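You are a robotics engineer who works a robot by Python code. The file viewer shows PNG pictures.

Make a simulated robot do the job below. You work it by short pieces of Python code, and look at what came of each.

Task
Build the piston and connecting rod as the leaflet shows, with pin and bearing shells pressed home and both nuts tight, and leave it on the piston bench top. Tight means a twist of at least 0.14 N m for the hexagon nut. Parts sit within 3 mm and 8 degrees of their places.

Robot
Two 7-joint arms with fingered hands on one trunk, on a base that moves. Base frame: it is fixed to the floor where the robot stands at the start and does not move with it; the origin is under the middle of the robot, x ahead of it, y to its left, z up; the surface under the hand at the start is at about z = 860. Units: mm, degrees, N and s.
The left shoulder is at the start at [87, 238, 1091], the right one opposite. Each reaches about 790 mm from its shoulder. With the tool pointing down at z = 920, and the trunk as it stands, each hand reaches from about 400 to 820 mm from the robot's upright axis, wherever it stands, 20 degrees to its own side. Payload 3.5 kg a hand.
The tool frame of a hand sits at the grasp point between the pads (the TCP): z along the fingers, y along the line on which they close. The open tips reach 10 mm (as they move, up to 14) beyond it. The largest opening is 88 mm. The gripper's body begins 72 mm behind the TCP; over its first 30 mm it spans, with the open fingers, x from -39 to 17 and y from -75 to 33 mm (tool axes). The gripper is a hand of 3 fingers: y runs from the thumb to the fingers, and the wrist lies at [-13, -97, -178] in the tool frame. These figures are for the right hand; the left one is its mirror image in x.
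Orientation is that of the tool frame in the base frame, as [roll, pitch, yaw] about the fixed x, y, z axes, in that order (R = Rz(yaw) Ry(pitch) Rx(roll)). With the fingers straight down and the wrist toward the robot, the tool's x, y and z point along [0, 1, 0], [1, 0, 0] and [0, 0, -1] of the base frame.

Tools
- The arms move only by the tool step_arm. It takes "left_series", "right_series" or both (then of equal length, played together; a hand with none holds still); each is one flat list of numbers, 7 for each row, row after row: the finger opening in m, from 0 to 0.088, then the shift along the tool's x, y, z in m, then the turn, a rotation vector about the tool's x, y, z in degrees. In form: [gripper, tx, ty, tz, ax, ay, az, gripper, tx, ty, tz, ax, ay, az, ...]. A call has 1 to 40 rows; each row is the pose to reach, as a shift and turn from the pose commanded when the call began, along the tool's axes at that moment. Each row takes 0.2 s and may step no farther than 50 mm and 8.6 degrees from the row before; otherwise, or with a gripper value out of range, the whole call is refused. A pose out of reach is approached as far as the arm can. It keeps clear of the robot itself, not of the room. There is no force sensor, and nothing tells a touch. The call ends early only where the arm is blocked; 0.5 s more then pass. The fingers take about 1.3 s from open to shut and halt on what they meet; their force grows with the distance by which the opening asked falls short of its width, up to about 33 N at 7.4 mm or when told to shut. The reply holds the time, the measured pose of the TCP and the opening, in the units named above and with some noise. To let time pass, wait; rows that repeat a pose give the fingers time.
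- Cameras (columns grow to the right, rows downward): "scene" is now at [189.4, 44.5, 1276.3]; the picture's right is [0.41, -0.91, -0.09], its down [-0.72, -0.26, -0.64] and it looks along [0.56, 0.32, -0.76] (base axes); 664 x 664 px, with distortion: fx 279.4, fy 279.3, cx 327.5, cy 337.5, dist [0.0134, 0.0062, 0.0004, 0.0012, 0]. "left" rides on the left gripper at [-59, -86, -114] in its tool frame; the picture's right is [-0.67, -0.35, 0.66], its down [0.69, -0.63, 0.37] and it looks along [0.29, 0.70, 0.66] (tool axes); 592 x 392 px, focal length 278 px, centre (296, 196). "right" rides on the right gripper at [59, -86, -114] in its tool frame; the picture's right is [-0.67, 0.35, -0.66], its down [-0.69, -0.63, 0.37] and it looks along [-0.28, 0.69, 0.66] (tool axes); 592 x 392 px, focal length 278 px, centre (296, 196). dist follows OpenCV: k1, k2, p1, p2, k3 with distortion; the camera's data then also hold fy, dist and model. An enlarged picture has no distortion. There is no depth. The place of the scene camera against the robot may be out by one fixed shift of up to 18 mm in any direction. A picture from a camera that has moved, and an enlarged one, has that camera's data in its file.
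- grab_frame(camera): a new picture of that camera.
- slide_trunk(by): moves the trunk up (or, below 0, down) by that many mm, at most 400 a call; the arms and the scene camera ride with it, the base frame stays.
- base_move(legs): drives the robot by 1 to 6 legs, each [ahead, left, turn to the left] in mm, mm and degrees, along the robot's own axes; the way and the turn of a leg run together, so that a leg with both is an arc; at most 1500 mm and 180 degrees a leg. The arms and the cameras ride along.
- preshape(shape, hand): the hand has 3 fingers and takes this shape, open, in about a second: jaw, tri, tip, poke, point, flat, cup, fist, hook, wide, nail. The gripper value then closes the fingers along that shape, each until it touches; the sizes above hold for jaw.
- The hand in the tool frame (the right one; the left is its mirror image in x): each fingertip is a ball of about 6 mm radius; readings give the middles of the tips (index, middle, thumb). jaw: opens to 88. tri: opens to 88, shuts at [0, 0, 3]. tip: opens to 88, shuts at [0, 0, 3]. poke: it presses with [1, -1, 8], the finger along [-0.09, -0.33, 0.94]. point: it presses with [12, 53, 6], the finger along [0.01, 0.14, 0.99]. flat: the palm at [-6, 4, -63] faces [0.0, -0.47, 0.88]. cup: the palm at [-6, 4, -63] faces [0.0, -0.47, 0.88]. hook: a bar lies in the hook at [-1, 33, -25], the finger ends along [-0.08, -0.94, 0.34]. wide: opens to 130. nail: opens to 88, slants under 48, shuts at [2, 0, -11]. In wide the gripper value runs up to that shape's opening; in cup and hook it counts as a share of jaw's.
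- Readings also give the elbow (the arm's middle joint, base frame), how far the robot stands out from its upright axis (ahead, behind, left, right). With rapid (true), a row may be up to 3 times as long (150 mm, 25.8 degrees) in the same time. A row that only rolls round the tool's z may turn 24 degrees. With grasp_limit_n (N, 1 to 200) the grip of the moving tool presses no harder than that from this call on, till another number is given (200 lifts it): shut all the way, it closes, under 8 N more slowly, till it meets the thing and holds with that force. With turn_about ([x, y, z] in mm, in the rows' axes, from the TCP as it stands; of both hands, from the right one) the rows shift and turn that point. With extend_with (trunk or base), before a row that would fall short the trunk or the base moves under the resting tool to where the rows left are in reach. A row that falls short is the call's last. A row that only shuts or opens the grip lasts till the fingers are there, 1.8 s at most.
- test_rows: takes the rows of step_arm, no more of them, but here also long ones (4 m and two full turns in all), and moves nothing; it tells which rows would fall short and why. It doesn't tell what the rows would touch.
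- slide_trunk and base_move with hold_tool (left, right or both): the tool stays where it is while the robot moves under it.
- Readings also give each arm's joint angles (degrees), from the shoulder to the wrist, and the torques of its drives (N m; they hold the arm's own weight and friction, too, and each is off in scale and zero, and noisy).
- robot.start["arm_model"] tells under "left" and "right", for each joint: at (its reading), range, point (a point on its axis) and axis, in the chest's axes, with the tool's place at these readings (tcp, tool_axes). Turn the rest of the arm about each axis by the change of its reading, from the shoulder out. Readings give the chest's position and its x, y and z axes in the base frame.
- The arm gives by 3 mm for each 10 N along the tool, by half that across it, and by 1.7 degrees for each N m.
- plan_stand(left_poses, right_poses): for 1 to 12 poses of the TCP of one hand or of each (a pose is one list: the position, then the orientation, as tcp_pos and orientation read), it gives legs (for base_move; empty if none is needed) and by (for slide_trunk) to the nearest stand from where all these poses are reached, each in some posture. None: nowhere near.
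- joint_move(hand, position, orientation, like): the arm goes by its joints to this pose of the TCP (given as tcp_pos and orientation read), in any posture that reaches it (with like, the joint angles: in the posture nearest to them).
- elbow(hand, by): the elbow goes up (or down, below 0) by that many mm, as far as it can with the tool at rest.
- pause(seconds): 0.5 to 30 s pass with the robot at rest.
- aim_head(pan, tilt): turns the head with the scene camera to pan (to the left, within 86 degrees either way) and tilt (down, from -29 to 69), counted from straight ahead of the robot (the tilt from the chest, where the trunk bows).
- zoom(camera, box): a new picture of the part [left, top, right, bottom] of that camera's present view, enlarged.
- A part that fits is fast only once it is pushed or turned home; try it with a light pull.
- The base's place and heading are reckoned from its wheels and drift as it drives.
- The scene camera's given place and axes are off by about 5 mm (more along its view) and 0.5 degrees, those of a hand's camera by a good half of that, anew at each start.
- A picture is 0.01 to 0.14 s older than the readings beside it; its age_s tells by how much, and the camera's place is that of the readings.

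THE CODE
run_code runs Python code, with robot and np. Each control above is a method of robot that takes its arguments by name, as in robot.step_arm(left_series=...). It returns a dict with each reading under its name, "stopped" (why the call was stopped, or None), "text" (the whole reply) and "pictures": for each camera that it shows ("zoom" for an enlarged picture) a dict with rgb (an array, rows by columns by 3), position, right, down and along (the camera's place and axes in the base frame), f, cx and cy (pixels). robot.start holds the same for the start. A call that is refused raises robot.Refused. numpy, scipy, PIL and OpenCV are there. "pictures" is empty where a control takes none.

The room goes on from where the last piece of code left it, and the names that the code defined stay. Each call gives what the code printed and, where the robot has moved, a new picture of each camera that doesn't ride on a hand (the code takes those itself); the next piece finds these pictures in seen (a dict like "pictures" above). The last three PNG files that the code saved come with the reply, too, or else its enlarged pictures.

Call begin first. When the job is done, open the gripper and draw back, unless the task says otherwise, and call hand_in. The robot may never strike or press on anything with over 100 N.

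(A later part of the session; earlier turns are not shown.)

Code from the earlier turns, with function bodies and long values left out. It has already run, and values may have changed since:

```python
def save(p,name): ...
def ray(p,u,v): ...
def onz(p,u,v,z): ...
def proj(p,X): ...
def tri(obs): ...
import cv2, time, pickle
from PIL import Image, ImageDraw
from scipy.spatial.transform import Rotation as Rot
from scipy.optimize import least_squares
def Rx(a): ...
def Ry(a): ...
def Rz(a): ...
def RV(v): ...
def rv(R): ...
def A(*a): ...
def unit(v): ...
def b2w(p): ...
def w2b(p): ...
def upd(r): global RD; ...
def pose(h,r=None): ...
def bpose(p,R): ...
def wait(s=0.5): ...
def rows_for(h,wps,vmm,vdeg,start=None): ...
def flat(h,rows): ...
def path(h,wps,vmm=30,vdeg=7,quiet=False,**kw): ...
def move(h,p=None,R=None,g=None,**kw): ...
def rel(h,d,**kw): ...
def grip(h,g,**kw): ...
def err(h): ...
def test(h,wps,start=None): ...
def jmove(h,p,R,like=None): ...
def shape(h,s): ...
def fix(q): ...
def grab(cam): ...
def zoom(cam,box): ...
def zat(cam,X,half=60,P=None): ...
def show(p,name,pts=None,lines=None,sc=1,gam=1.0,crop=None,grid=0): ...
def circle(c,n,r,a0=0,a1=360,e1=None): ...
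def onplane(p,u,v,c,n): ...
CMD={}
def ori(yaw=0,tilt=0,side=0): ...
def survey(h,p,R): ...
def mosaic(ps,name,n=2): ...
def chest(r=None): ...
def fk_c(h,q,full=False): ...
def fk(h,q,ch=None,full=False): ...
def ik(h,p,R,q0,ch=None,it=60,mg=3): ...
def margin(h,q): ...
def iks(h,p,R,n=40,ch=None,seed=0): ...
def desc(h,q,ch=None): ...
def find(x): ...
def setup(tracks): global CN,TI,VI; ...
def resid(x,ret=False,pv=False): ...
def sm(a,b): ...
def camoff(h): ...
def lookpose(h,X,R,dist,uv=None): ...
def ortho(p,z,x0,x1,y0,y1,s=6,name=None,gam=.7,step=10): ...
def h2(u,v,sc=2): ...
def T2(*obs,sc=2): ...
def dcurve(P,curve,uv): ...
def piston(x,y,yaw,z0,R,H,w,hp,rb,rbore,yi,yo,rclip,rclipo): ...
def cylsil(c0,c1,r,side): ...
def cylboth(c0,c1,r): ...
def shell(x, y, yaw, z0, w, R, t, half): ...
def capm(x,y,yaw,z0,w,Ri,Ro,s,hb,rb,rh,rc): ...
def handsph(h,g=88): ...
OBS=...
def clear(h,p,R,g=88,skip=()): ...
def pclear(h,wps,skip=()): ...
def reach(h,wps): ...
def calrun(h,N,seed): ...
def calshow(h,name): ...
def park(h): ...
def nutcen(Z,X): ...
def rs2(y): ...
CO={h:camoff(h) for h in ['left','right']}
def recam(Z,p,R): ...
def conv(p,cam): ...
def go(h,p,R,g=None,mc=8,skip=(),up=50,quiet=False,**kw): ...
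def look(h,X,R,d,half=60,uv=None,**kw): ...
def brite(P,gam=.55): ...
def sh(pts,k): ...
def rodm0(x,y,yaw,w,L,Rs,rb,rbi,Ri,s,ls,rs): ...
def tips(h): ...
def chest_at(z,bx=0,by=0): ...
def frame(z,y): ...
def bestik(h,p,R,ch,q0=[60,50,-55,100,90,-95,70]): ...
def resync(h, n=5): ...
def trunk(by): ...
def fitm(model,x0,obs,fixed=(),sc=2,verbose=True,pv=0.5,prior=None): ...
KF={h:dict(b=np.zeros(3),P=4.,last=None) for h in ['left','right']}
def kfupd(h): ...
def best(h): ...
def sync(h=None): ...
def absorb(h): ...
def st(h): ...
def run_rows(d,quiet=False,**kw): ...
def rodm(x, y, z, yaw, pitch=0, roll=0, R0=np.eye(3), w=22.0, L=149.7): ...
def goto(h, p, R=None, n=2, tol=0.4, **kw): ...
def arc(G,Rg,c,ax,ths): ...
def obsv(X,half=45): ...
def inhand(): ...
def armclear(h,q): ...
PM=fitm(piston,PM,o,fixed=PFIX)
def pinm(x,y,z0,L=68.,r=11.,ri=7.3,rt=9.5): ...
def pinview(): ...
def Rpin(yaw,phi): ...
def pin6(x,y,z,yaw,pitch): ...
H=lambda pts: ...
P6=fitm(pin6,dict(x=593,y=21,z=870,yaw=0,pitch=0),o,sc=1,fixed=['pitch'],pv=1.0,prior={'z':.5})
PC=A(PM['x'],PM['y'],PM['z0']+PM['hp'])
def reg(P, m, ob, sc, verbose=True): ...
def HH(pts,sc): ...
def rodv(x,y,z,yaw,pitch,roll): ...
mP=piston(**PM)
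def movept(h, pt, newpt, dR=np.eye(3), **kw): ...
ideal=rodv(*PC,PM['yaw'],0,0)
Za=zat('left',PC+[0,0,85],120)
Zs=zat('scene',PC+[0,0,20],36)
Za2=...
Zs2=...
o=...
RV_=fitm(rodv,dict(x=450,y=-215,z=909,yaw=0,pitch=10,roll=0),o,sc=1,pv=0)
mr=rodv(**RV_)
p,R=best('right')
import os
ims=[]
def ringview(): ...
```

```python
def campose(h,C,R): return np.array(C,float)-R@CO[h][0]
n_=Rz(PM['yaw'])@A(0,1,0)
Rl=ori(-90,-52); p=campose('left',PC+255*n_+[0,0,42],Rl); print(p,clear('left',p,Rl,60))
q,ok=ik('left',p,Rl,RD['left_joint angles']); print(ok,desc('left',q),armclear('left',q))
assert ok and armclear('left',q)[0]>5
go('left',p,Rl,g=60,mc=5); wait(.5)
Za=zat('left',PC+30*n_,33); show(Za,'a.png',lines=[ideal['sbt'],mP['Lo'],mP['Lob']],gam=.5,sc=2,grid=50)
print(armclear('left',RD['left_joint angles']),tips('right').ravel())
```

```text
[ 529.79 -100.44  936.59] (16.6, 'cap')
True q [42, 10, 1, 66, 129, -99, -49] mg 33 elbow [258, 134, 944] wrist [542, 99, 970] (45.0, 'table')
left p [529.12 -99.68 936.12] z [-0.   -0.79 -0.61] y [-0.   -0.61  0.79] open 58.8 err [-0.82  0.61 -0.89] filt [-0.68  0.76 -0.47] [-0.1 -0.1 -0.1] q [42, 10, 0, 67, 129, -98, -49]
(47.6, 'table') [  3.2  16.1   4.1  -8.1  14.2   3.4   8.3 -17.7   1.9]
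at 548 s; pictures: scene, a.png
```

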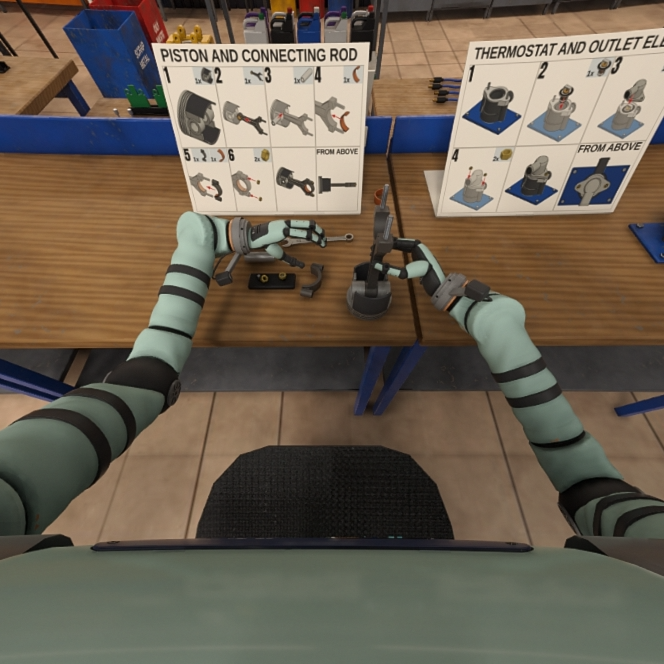

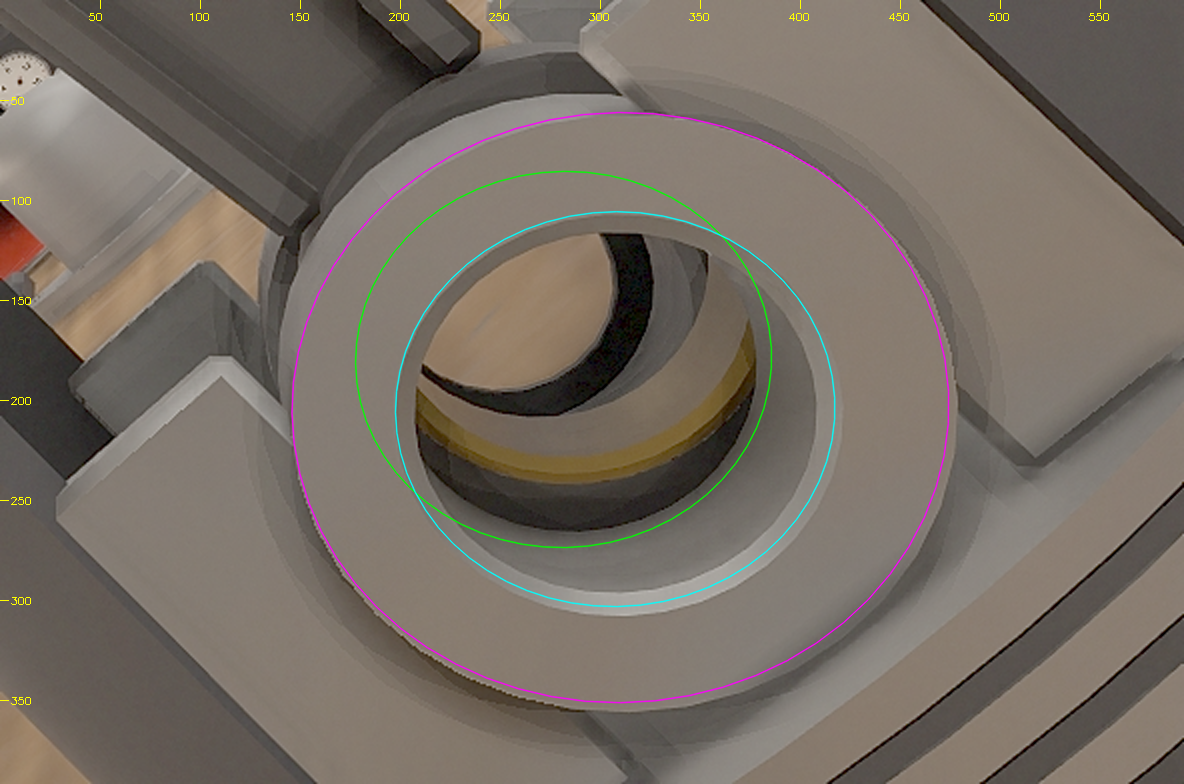

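```python
mP=piston(**PM); mP['Lin']=circle(PC+12.4*n_,n_,11.3); mP['Lob']=circle(PC+36*n_,n_,12.5)
Zr_=reg(Za,mP,[('Lo',[(956,400),(625,712),(296,470),(640,113)]),('Lob',[(843,410),(625,616),(620,212),(400,420)]),('Lin',[(578,531),(700,486),(460,490)])],2)
DREG=Zr_['position']-Za['position']
ex_=Rz(PM['yaw'])@A(1,0,0)
def bush(P,x0=(0,0),yy=11.0):
    im=np.asarray(P['rgb']).astype(float); gm=cv2.GaussianBlur((im[...,1]-im[...,2])/(im.sum(2)+15),(0,0),.8); ratio=im[...,1]/(im[...,0]+1)
    m=(gm>.16).astype(np.uint8); m=cv2.morphologyEx(m,cv2.MORPH_OPEN,np.ones((3,3)))
    n,lab,stt,cen=cv2.connectedComponentsWithStats(m)
    if n<2: return None
    i=1+stt[1:,4].argmax(); px=np.argwhere(lab==i)[:,::-1]
    o=P['position']; d=np.array(P['along'])+((px[:,:1]-P['cx'])/P['f'])*P['right']+((px[:,1:]-P['cy'])/P['f'])*P['down']
    X=o+d*(((PC+yy*n_-o)@n_)/(d@n_))[:,None]-PC; q=np.c_[X@ex_,X[:,2]]
    s=least_squares(lambda c:np.linalg.norm(q-c,axis=1)-12.15,x0,loss='soft_l1',f_scale=.5)
    return s.x,len(q),np.std(s.fun)
def boreview(keep=True):
    Z=zat('left',PC+30*n_,33); Z['position']=Z['position']+DREG; b=bush(Z)
    if keep: ims.append(brite(Z,.5))
    print(b,KF['right']['b'],RD['right_opening'],tips('right').ravel(),RD['right_joint torques']); return b
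ims=[]; boreview()
for i in range(3): rel('right',[1,0,-2.5],quiet=True); wait(.5); boreview()
mosaic(ims,'a.png')
```

```text
reg left [ 0.04 -0.83  0.33] 0.27
(array([-3.31,  3.63]), 2484, np.float64(0.4874362376593908)) [-0.84  1.01 -0.7 ] 18.4 [  3.2  16.1   4.1  -8.1  14.2   3.4   8.3 -17.7   1.9] [8.0, 2.98, 3.81, 6.87, 0.8, 1.05, 0.17]
(array([-2.1 ,  1.38]), 2058, np.float64(0.44289127651220533)) [-0.93  1.02 -0.7 ] 18.4 [  3.2  16.1   4.1  -8.1  14.2   3.4   8.3 -17.7   1.9] [8.47, 3.14, 3.81, 6.83, 0.79, 0.99, 0.14]
(array([-0.97, -1.27]), 18, np.float64(0.10734270502849363)) [-0.9   0.64 -0.55] 18.4 [  3.2  16.1   4.1  -8.1  14.2   3.4   8.3 -17.7   1.9] [8.59, 2.79, 3.96, 6.98, 0.8, 0.99, 0.2]
(array([-0.51, -2.49]), 25, np.float64(0.1246924870716364)) [-0.77  0.59 -0.48] 18.2 [  3.2  16.1   4.1  -8.1  14.2   3.4   8.3 -17.7   1.9] [7.3, 3.37, 3.48, 5.98, 0.49, 0.67, 0.06]
at 551 s; pictures: scene, a.png
```

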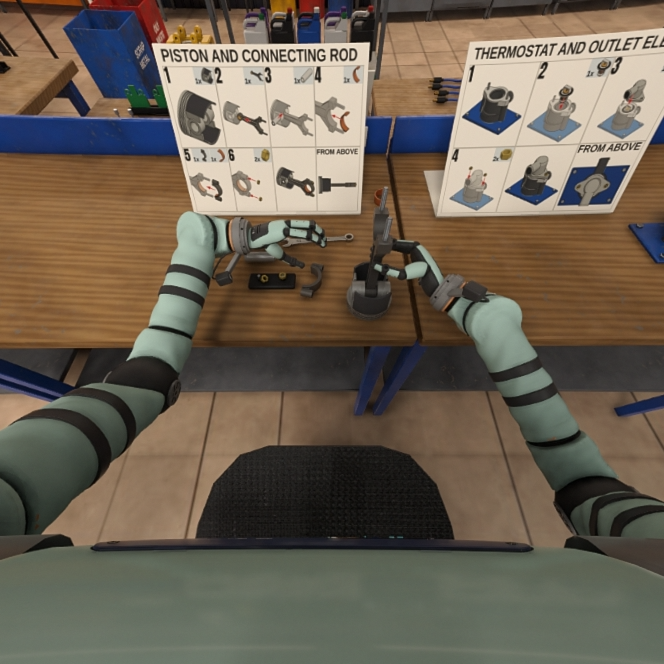

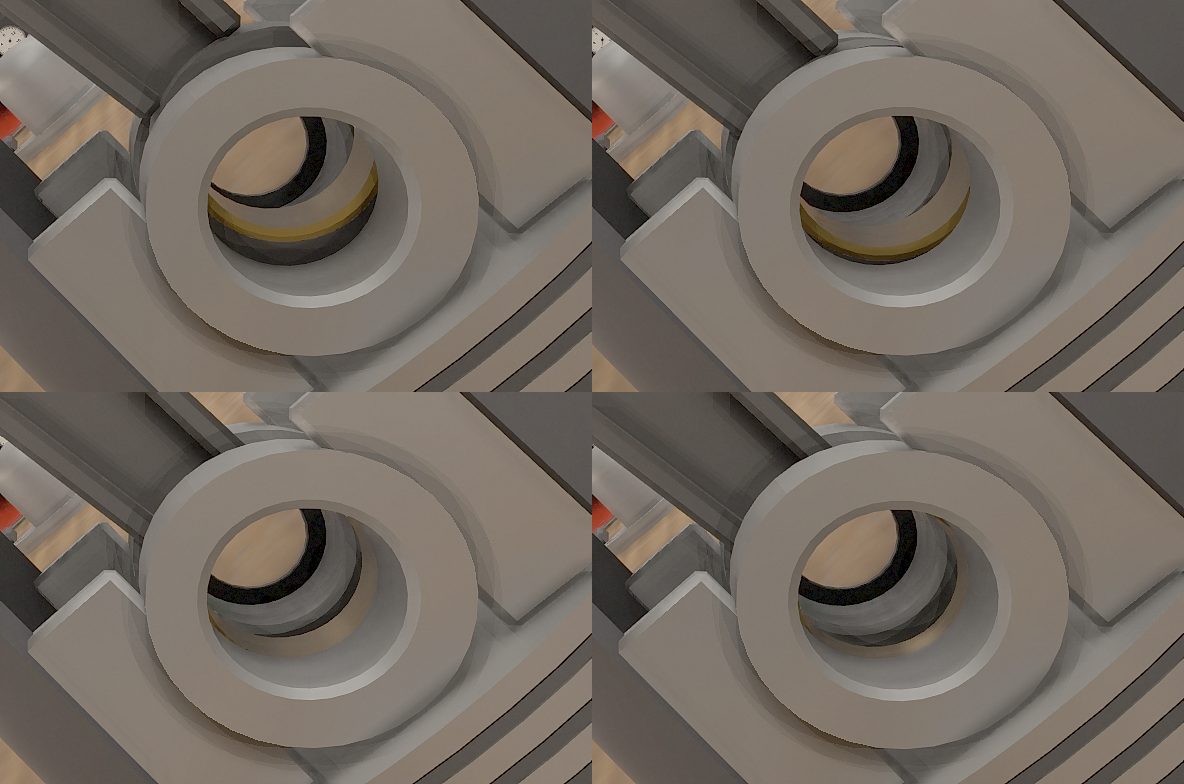

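```python
ims=[]
rel('right',[0,0,5.5],quiet=True); wait(.5); b=boreview()
if b and b[1]>500 and np.abs(b[0]).max()<4:
    rel('right',[-b[0][0],0,-b[0][1]+.2],quiet=True); wait(.5); boreview()
ims.append(brite(zat('scene',PC+[0,0,15],34),.6)[136:528,36:628]); ims.append(brite(zat('left',PC+[0,0,80],130),.6))
mosaic(ims,'a.png')
```

```text
(array([0.8, 2.3]), 2021, np.float64(0.3849001622966307)) [-0.5   0.48 -0.59] 18.2 [  3.2  16.1   4.1  -8.1  14.2   3.4   8.3 -17.7   1.9] [8.87, 3.19, 3.97, 6.99, 0.79, 1.01, 0.2]
(array([-0.5 ,  0.76]), 96, np.float64(0.12340439578247256)) [-0.08  0.76 -0.41] 18.2 [  3.2  16.1   4.1  -8.1  14.2   3.4   8.3 -17.7   1.9] [8.6, 3.19, 3.97, 6.96, 0.83, 1.0, 0.15]
at 553 s; pictures: scene, a.png
```

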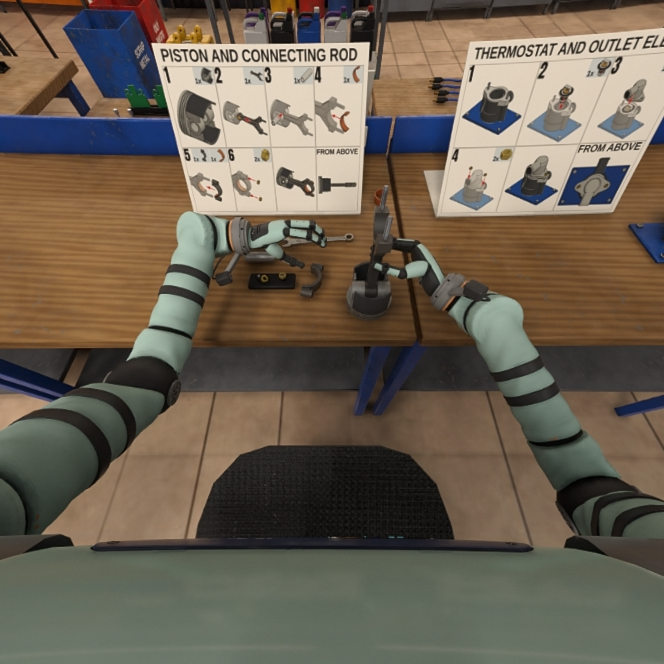

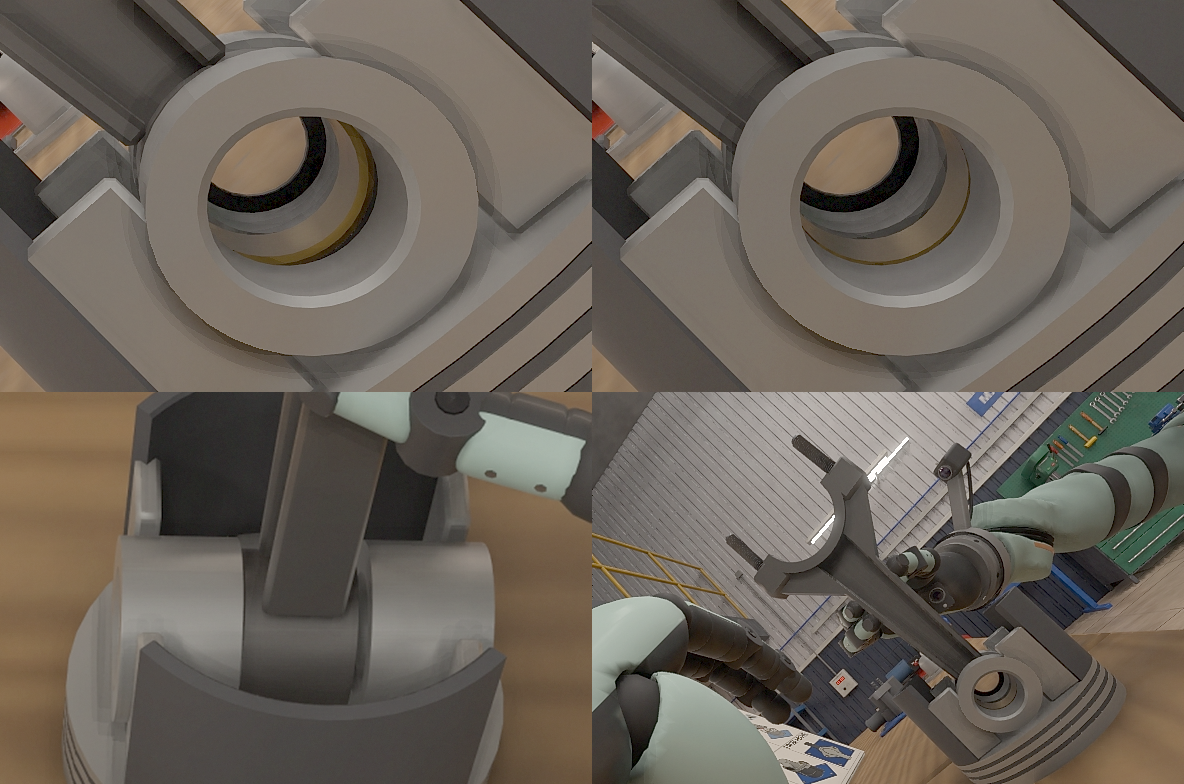

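```python
m=pin6(**P6); Rp=Rpin(P6['yaw'],75); Gp=m['c']+A(0,10,0); Gp[2]=872.2
go('left',A(560,0,980),ori(-45,-10),quiet=True)
goto('left',Gp+[0,8,35],Rp,g=44)
Z=zat('left',m['c'],60)
goto('left',Gp,skip=('pin','table'),mc=3,vmm=8)
ims=[]; Z=zat('left',m['c'],70); show(Z,'/tmp/t.png',lines=[m['side'](Z),m['tR']],gam=.6); ims.append(np.array(Image.open('/tmp/t.png')))
grip('left',26,quiet=True,grasp_limit_n=10); grip('left',0,quiet=True); wait(.6)
def pinview():
    Z=zoom('left',[200,130,500,329]); ims.append(brite(Z,.6)); print(RD['left_opening'],tips('left').ravel()); return Z
pinview(); rel('left',[0,0,5],quiet=True); wait(.5); pinview(); wait(2); pinview()
mosaic(ims,'a.png'); os.remove('/tmp/t.png'); print(RD['right_opening'],tips('right').ravel())
```

```text
left p [590.39  38.81 907.44] z [ 0.   -0.26 -0.97] y [1.   0.01 0.  ] open 43.9 err [-0.18  0.57  2.18] filt [-0.17  0.72  1.92] [ 0.  -0.   0.1] q [41, 26, -13, 94, 58, -95, 62]
left p [590.42  31.26 872.39] z [ 0.   -0.26 -0.97] y [1.   0.01 0.  ] open 44.4 err [0.35 2.26 2.99] filt [0.3  1.59 2.58] [ 0.   -0.1   0.13] q [39, 24, -15, 92, 53, -88, 59]
17.8 [ -5.   15.1   3.2   8.9  14.8   2.7   0.  -14.    2.3]
16.6 [ -5.   15.1   3.2   9.3  14.8   2.9   0.9 -15.4   2.8]
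18.7 [ -5.   15.1   3.2   9.3  14.8   2.9  -0.3 -15.3   1.8]
18.2 [  3.2  16.1   4.1  -8.1  14.2   3.4   8.3 -17.7   1.9]
at 569 s; pictures: scene, a.png
```

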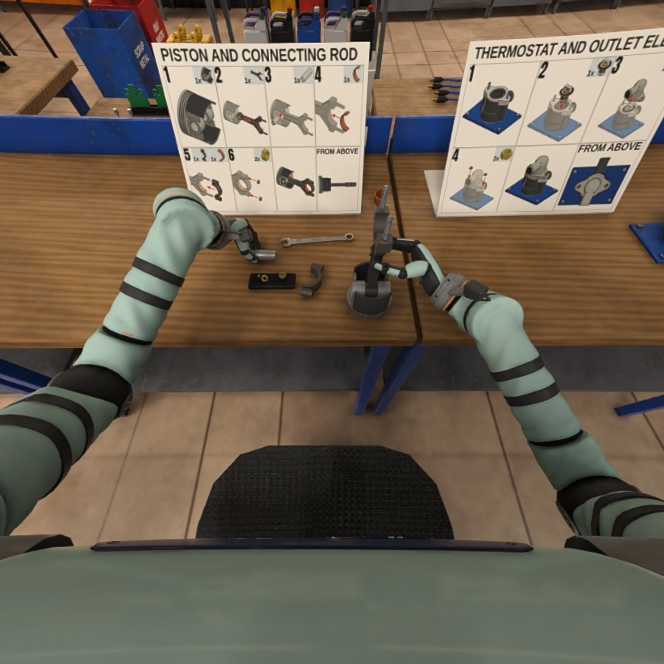

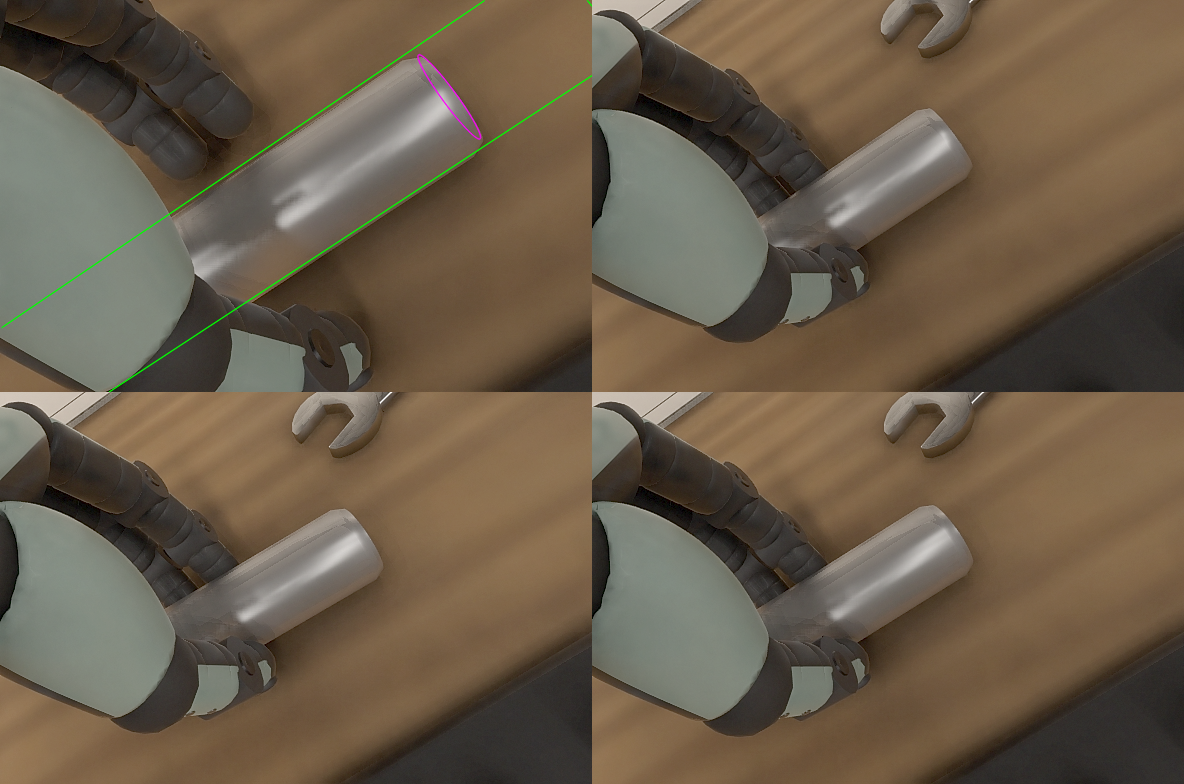

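```python
OBS.pop('pin'); OBS['cap']=('cyl',524,-95,46,882)
Ri_=Rpin(PM['yaw'],75); Tp=PC+92*n_+[0,0,2.2]-KF['left']['b']
w=[(CMD['left'][0]+[0,0,40],None,None),(A(500,-40,917),Ri_,None),(Tp+[0,10,8],Ri_,None),(Tp,Ri_,None)]
print(pclear('left',w),test('left',w)[:80]); assert reach('left',w)
path('left',w,vmm=10,vdeg=3); wait(.5); print(RD['left_opening'],tips('left').ravel())
Za=zat('left',PC+58*n_,72); Zs=zat('scene',PC+50*n_,42)
show(Za,'a.png',lines=[mP['Lo'],mP['Lob']],gam=.6,sc=2,grid=50); show(Zs,'b.png',lines=[mP['Lo']],gam=.6,sc=1.5,grid=50)
```

```text
(5.0, 'cap') every row is in reach
left fingertips at the last pose, as now bent (base frame)
left p [ 472.32 -124.36  900.  ] z [-0.01 -0.26 -0.97] y [ 1.   -0.03  0.  ] open 16.3 err [ 0.97 -0.6   0.41] filt [ 0.85 -0.22  0.8 ] [ 0.2  -0.1  -0.04] q [37, 12, -33, 112, 47, -113, 90]
16.3 [ -5.6  15.2   3.7  10.7  14.9   3.3   0.7 -13.9   3.2]
at 575 s; pictures: scene, a.png, b.png
```

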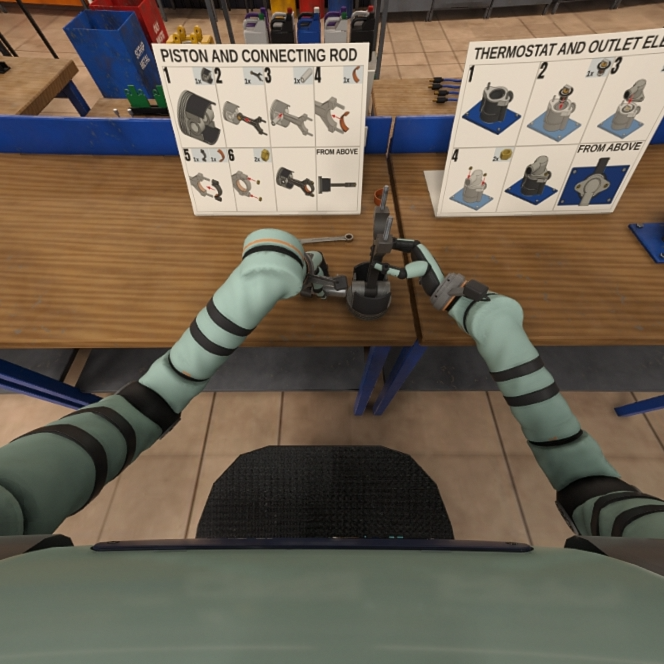

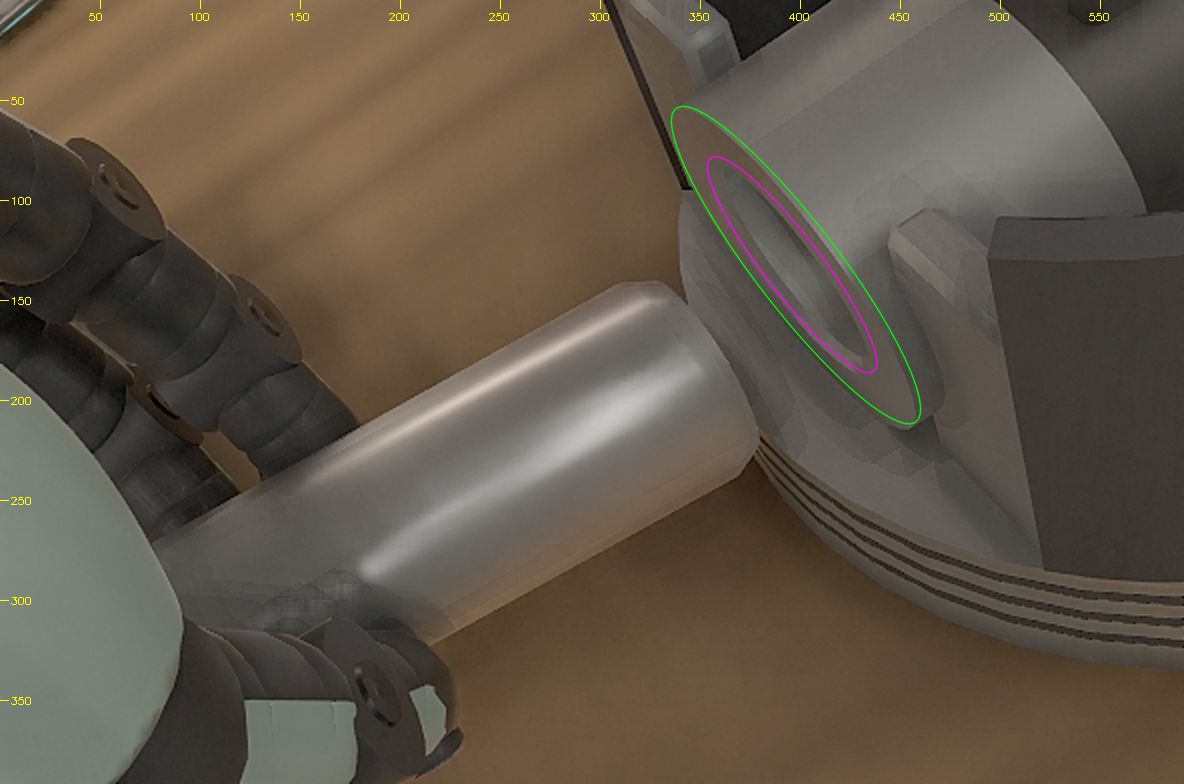

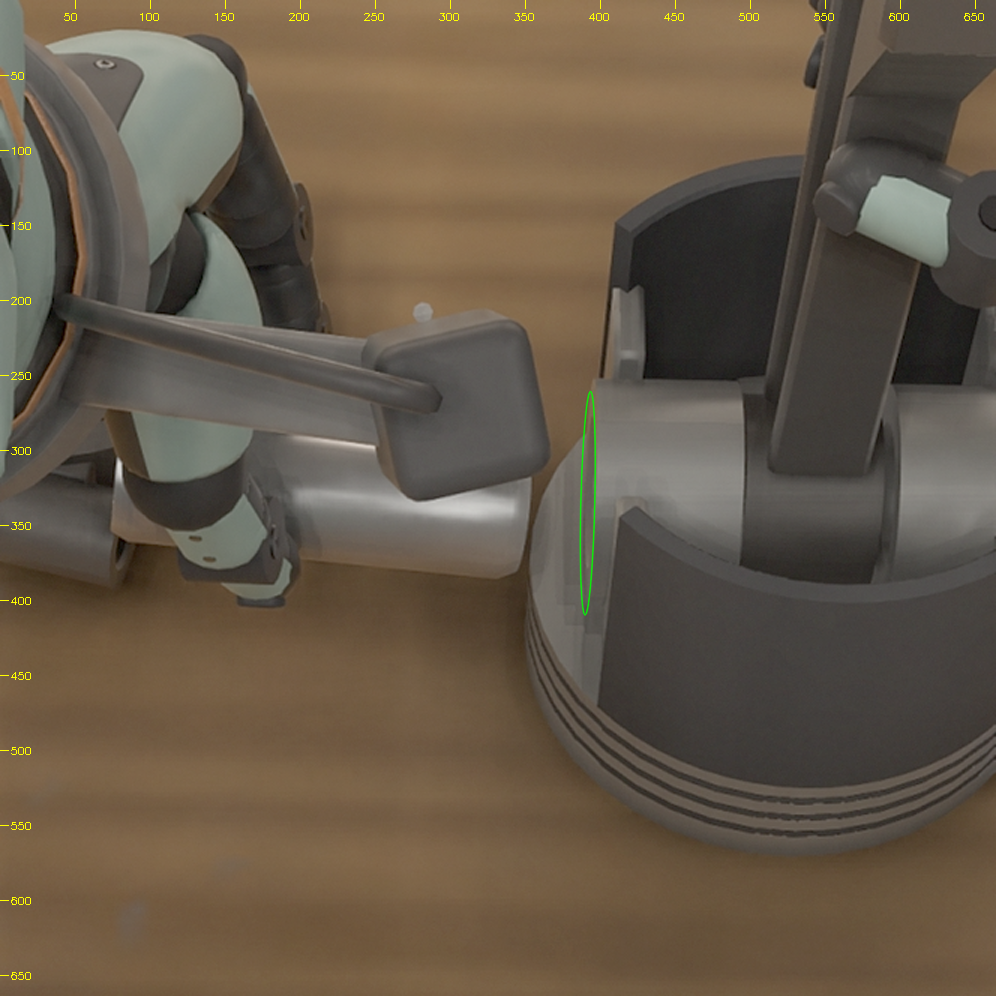

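```python
from scipy.ndimage import map_coordinates,gaussian_filter
def snap(P,p0,p1,n=12,w=4,sc=2):
    # refine points on a straight edge between two clicked points
    im=gaussian_filter(np.asarray(P['rgb']).astype(float),(.7,.7,0)); a_=np.array(h2(*p0,sc)); b_=np.array(h2(*p1,sc)); t=unit(b_-a_); nn=A(-t[1],t[0]); out=[]
    for s_ in np.linspace(0,1,n):
        c=a_+(b_-a_)*s_; ds=np.arange(-w,w+.01,.25); pr=0
        for k in (-2,-1,0,1,2):
            q=c+k*t+ds[:,None]*nn; pr=pr+np.stack([map_coordinates(im[...,j],[q[:,1],q[:,0]],order=1) for j in range(3)],1)
        g=np.linalg.norm(np.gradient(pr,axis=0),axis=1); g=gaussian_filter(g,2); out.append(tuple(c+ds[g.argmax()]*nn))
    return out
mP['Li']=circle(PC+12.4*n_,n_,18.3)
Za2=reg(Za,mP,[('Lo',[(685,106),(905,429),(921,405),(673,122)]),('Lob',[(715,156),(870,374)]),('Li',[(1020,26),(1100,125),(1145,210)]),('k0',[(988,261)])],2)
Zs2=reg(Zs,mP,[('k0',[(620,519)]),('k1',[(616,223)]),('top',[(870,602)]),('Li',[(744,470)]),('Ri',[(900,480)]),('bot',[(800,857)])],1.5)
o=[(Za2,'side',snap(Za,(220,502),(600,293))),(Za2,'side',snap(Za,(450,633),(725,484))),(Za2,'tR',HH([(665,285),(715,340),(756,420)],2)),
(Zs2,'side',snap(Zs,(310,560),(490,576),sc=1.5,n=6)),(Zs2,'side',snap(Zs,(258,433),(350,441),sc=1.5,n=3)),(Zs2,'tR',HH([(529,510)],1.5)),(Zs2,'tL',HH([(112,510)],1.5))]
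x0=dict(x=471,y=-134,z=896,yaw=PM['yaw'],pitch=4)
P6=fitm(pin6,x0,o,sc=1,pv=0); m=pin6(**P6); p,R=best('left')
print('tip rel',m['a1']-(PC+((m['a1']-PC)@n_)*n_),(m['a1']-PC)@n_,'in hand',R.T@(m['c']-p),R.T@m['d'])
Zr=zat('right',PC+60*n_,45); show(Zr,'a.png',lines=[m['side'](Zr),m['tR'],mP['top']],gam=.6,sc=2,grid=50); print(Zr['position'])
```

```text
reg left [-0.49 -0.11  1.14] 0.36
reg scene [-0.46  0.28 -1.87] 0.29
x=472.20(0.29), y=-134.15(0.11), z=897.60(0.44), yaw=-2.92(0.70), pitch=6.19(0.98)
rms [('side', 0.11), ('side', 0.05), ('tR', 0.1), ('side', 0.11), ('side', 1.76), ('tR', 0.12), ('tL', 0.02)] views []
tip rel [-0.17  0.   -5.36] 47.02021454528904 in hand [-8.85  0.15  4.82] [-0.93 -0.02  0.36]
[ 371.09 -328.53 1028.77]
at 575 s; pictures: a.png
```

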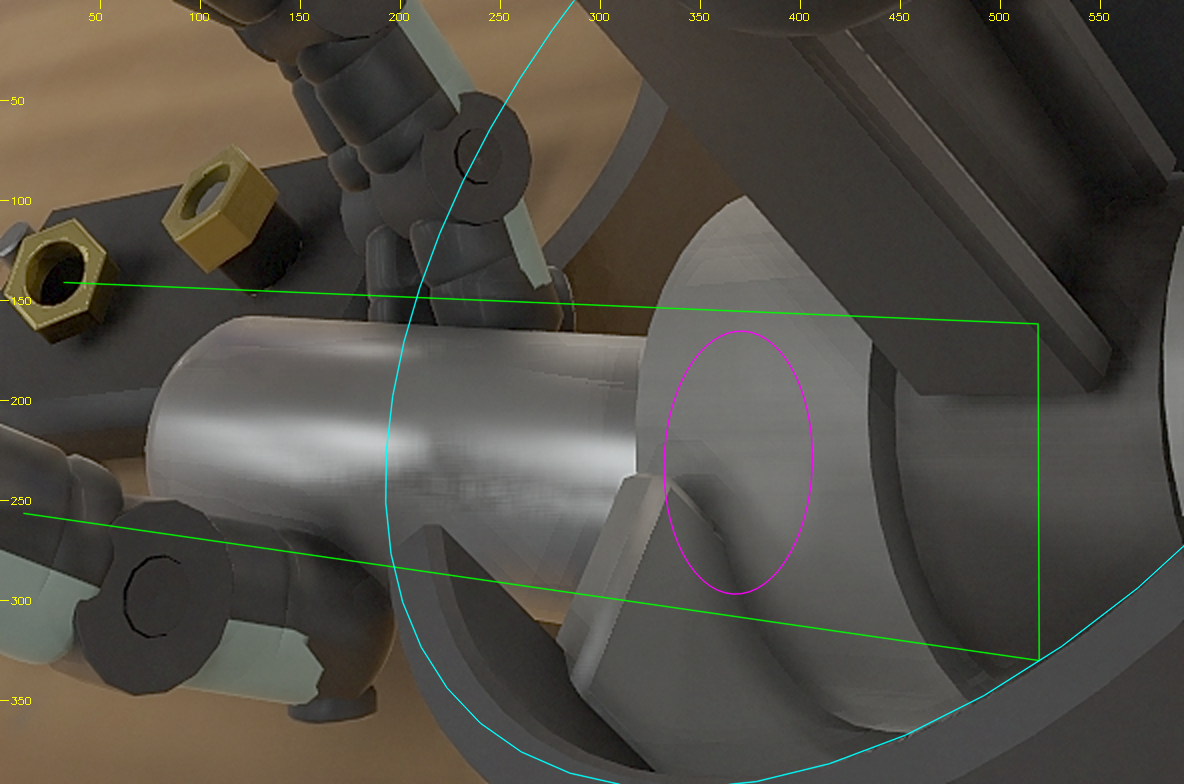

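```python
dR=Rot.align_vectors([-n_],[m['d']])[0].as_matrix(); print(rv(dR))
movept('left',m['a1'],PC+41*n_+[-.4,0,.7],dR,vmm=3,vdeg=2); wait(.5)
ims=[]
def insview():
    Z=zat('left',PC+45*n_,75); Z['position']=Z['position']+A(-.5,-.1,1.1); show(Z,'/tmp/t.png',lines=[mP['Lo'],mP['top']],gam=.6); ims.append(np.array(Image.open('/tmp/t.png'))); os.remove('/tmp/t.png')
    print(KF['left']['b'],RD['left_opening'],tips('left').ravel(),RD['left_joint torques'],'R',tips('right').ravel()); return Z
insview()
rel('left',-5*n_,vmm=2,quiet=True); insview()
rel('left',-4*n_,vmm=2,quiet=True); insview()
Zs=zat('scene',PC+30*n_,42); Zs['position']=Zs['position']+A(-.5,.3,-1.9); show(Zs,'b.png',lines=[mP['top']],gam=.6)
mosaic(ims,'a.png')
```

```text
[-6.18  0.17  1.38]
left p [ 470.55 -129.58  901.91] z [-0.01 -0.36 -0.93] y [ 1.   -0.01 -0.  ] open 16.3 err [0.16 0.53 1.98] filt [0.5  0.15 1.39] [-0.01  0.11 -0.21] q [35, 12, -32, 113, 46, -107, 90]
[0.5  0.15 1.39] 17.0 [ -5.3  14.7   2.8   9.9  15.1   3.    0.1 -14.3   3.3] [8.76, -0.49, 2.98, 4.78, -0.21, 0.43, 0.24] R [  3.2  16.1   4.1  -8.2  13.3   3.    8.9 -17.5   2. ]
[0.36 0.2  1.66] 17.0 [ -5.3  14.7   2.8   9.9  15.1   3.    0.1 -14.3   3.3] [8.67, -0.03, 2.77, 5.56, -0.18, 0.42, 0.23] R [  3.2  16.1   4.1  -8.2  13.3   3.    8.9 -17.5   2. ]
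[0.57 0.26 1.53] 17.0 [ -5.3  14.7   2.8   9.9  15.1   3.    0.1 -14.3   3.3] [8.97, -0.34, 2.83, 5.33, -0.16, 0.49, 0.28] R [  3.2  16.1   4.1  -7.7  14.4   3.7   8.1 -18.    3. ]
at 579 s; pictures: scene, b.png, a.png
```

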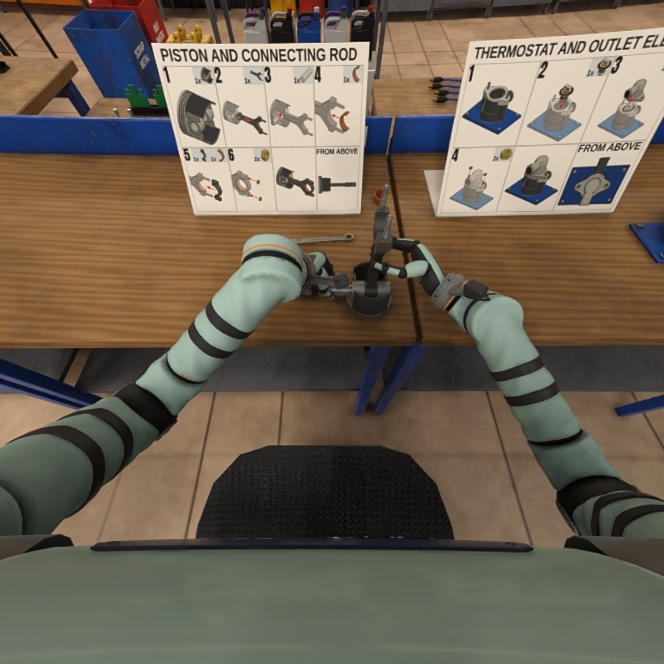

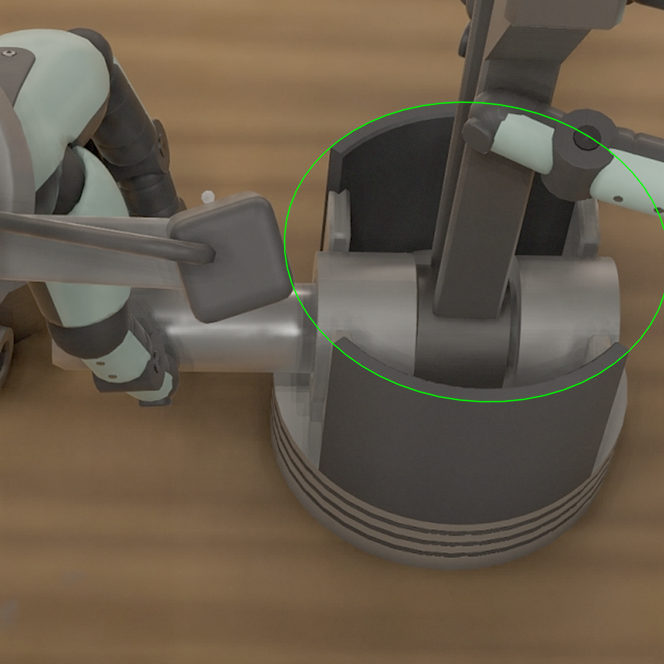

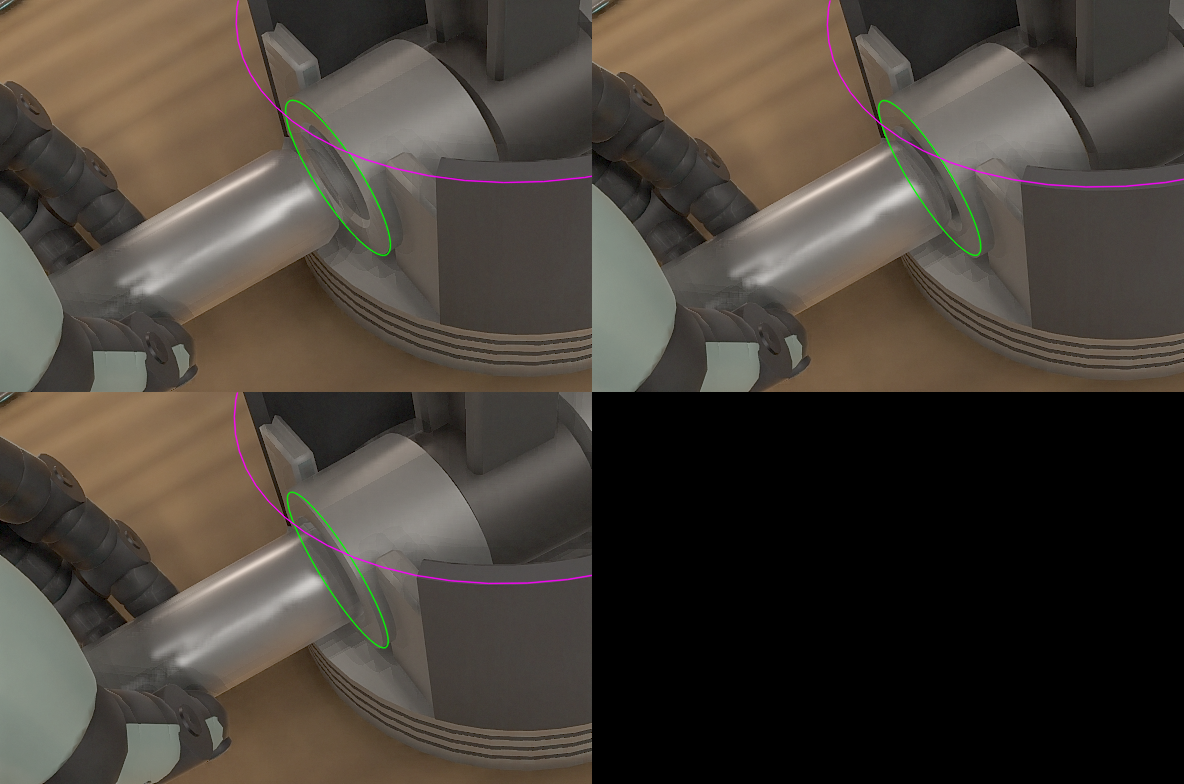

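```python
ims=[]
rel('left',-14*n_,vmm=3,quiet=True); insview()
for i in range(3):
    wait(.4); Zr=zat('right',PC+[0,0,12],36); ims.append(brite(Zr,.55)); print(tips('right').ravel())
mosaic(ims,'a.png')
```

```text
[0.4  0.29 1.79] 16.7 [ -4.2  14.6   3.5   9.9  15.1   3.    0.1 -14.3   3.3] [9.41, -0.72, 3.25, 4.84, -0.27, 0.44, 0.17] R [  3.2  16.1   4.1  -7.7  14.4   3.7   8.1 -18.    3. ]
Traceback (most recent call last):
  File "code79", line 5, in <module>
    wait(.4); Zr=zat('right',PC+[0,0,12],36); ims.append(brite(Zr,.55)); print(tips('right').ravel())
    ~~~~^^^^
Refused: 0.4 is not a number from 0.5 to 30
at 581 s; pictures: scene, 1072_zoom.png
```

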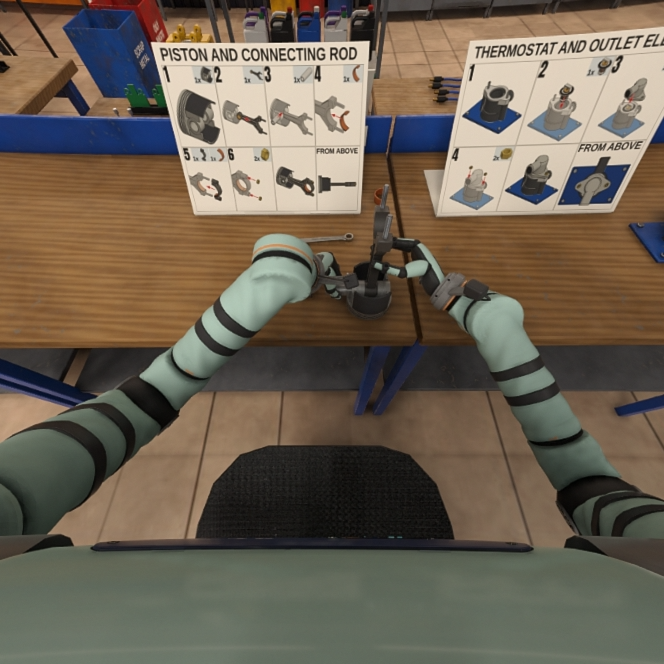

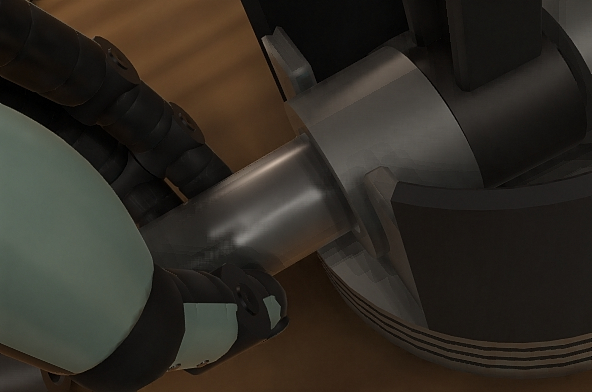

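```python
wait(.5); Zr=zat('right',PC+[0,-10,8],40); Za=zat('left',PC+[0,0,10],50)
show(Zr,'a.png',lines=[ideal['sob'],mP['Ri'],mP['Ro']],gam=.5,sc=2,grid=50); show(Za,'b.png',lines=[ideal['sob'],mP['Li'],mP['Ri']],gam=.5,sc=2,grid=50); print(tips('right').ravel(),RD['right_joint torques'])
```

```text
[  3.2  16.1   4.1  -7.7  14.4   3.7   8.1 -18.    3. ] [8.64, 2.63, 4.07, 7.06, 0.77, 0.99, 0.14]
at 581 s; pictures: scene, a.png, b.png
```

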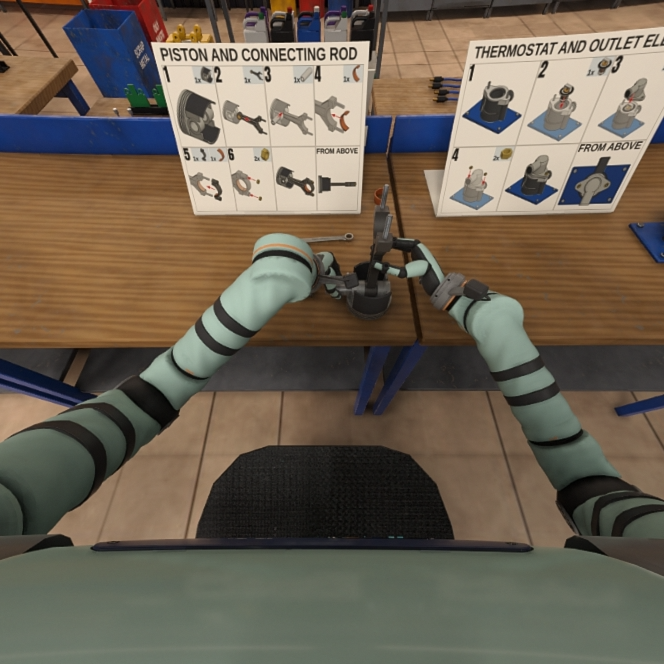

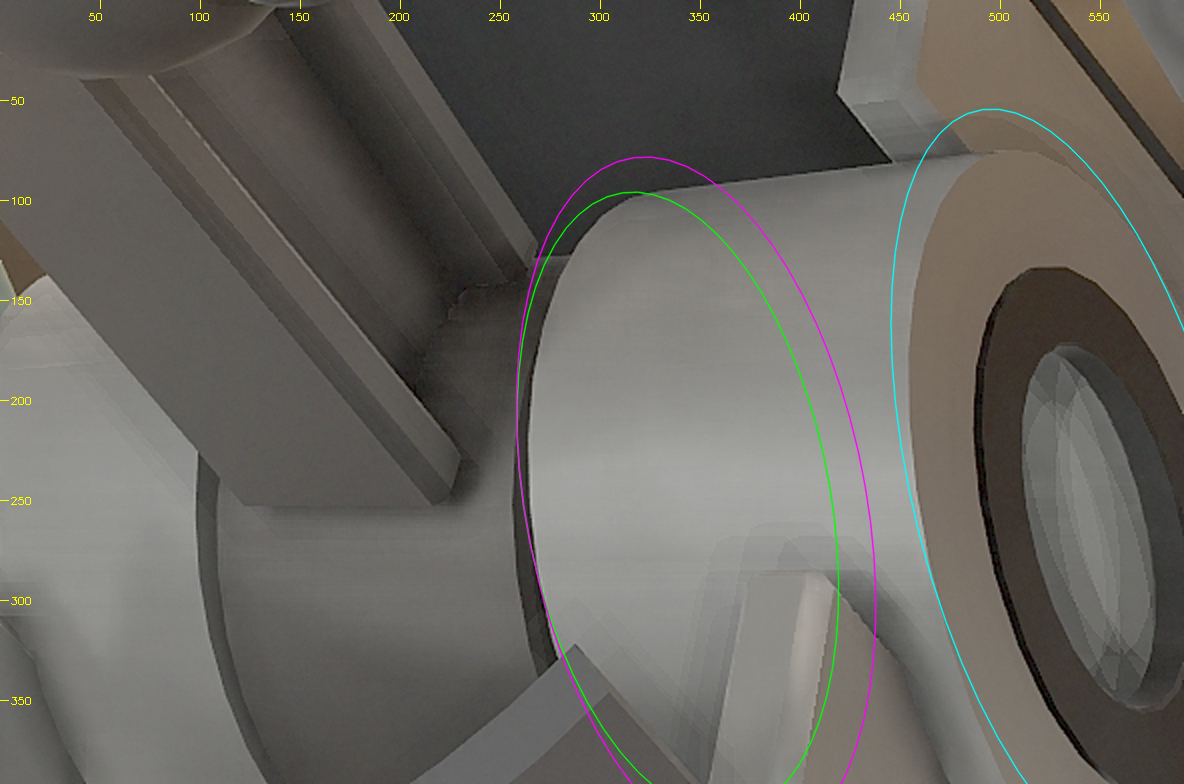

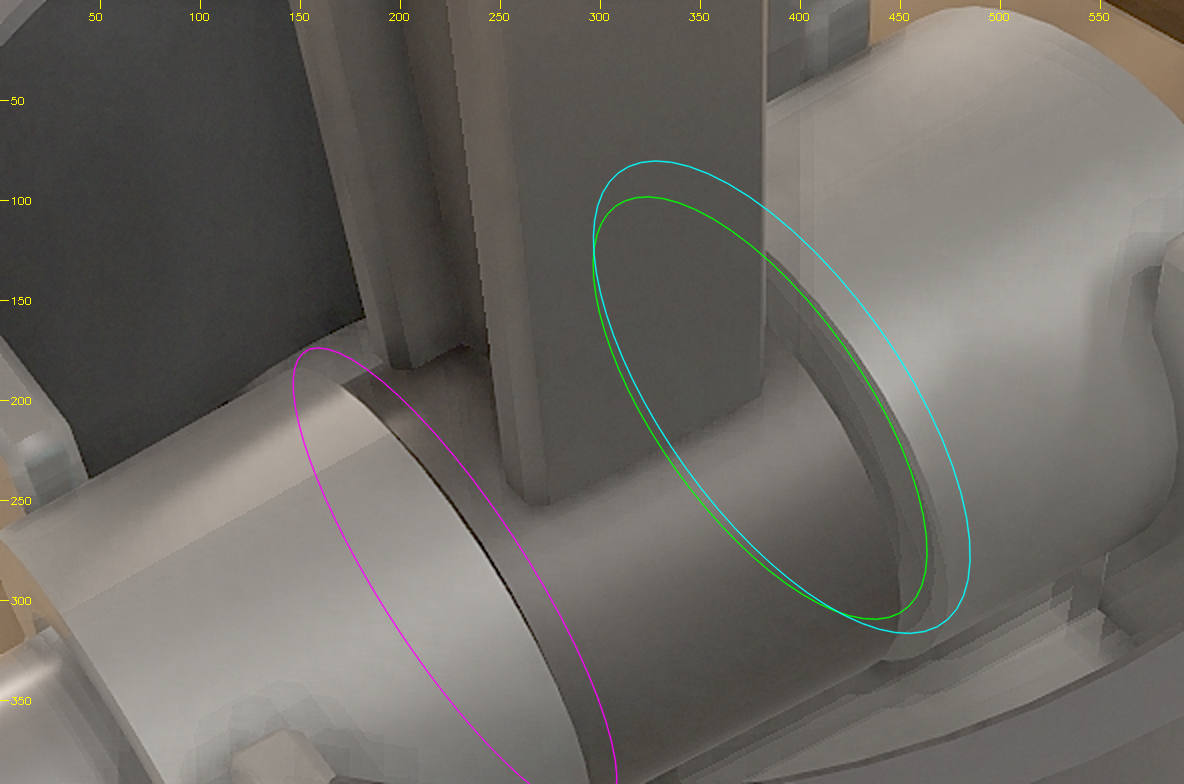

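```python
mP['Ri']=circle(PC-12.4*n_,n_,18.3)
Zr2=reg(Zr,mP,[('Ri',[(529,450),(570,256),(640,194),(545,610)]),('Li',[(197,520),(225,700)]),('Ro',[(909,400),(1020,150),(930,570)]),('clipo',[(975,420),(1050,267)]),('k3',[(609,693)])],2)
Za2=reg(Za,mP,[('Li',[(343,385),(470,525),(560,690)]),('Ri',[(770,253),(900,410),(945,600)]),('Ro',[(980,6),(1150,85)]),('Lo',[(5,542),(100,680)])],2)
o=[(Zr2,'sot',[(217,545),(245,730)]),(Zr2,'sob',[(513,490),(527,630),(560,256)]),(Za2,'sob',[(805,366),(880,490),(900,590),(870,662)]),(Za2,'sot',[(345,385)])]
r_=fitm(rodv,dict(x=PC[0],y=PC[1],z=PC[2],yaw=PM['yaw'],pitch=0,roll=0),o,pv=0,fixed=['pitch'],prior={'z':1,'yaw':2,'roll':2})
print(A(r_['x'],r_['y'],r_['z'])-PC)
```

```text
reg right [2.56 0.93 0.67] 0.17
reg left [ 0.15 -1.59  0.71] 0.25
x=468.39(0.11), y=-213.58(0.14), z=899.84(0.17), yaw=-1.88(0.54), roll=2.48(0.50)
rms [('sot', 0.45), ('sob', 0.91), ('sob', 0.3), ('sot', 0.3)] views []
[-1.01  1.34  0.55]
at 581 s; pictures: none, as the robot has not moved
```

```python
movept('right',PC,PC+[.7,-.8,-.4],Rx(-2),quiet=True)
ims=[]
for d in (6,6):
    rel('left',-d*n_,vmm=2,quiet=True); insview()
Zr=zat('right',PC+[0,-10,8],40); ims.append(brite(Zr,.5))
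ims.append(brite(zat('scene',PC+20*n_,40),.6)[136:528,36:628])
mosaic(ims,'a.png')
```

```text
[0.36 0.71 1.85] 16.7 [ -4.2  14.6   3.5   9.9  15.1   3.    0.1 -14.3   3.3] [9.08, -0.93, 3.11, 4.96, -0.16, 0.44, 0.2] R [  3.2  16.1   4.1  -7.7  14.4   3.7   9.4 -17.1   2.1]
[0.34 1.25 1.54] 16.6 [ -4.2  14.6   3.5   9.9  15.1   3.    0.1 -14.3   3.3] [9.24, -1.22, 3.17, 5.15, -0.07, 0.41, 0.26] R [  3.2  16.1   4.1  -7.7  14.4   3.7   9.4 -17.1   2.1]
at 583 s; pictures: scene, a.png
```

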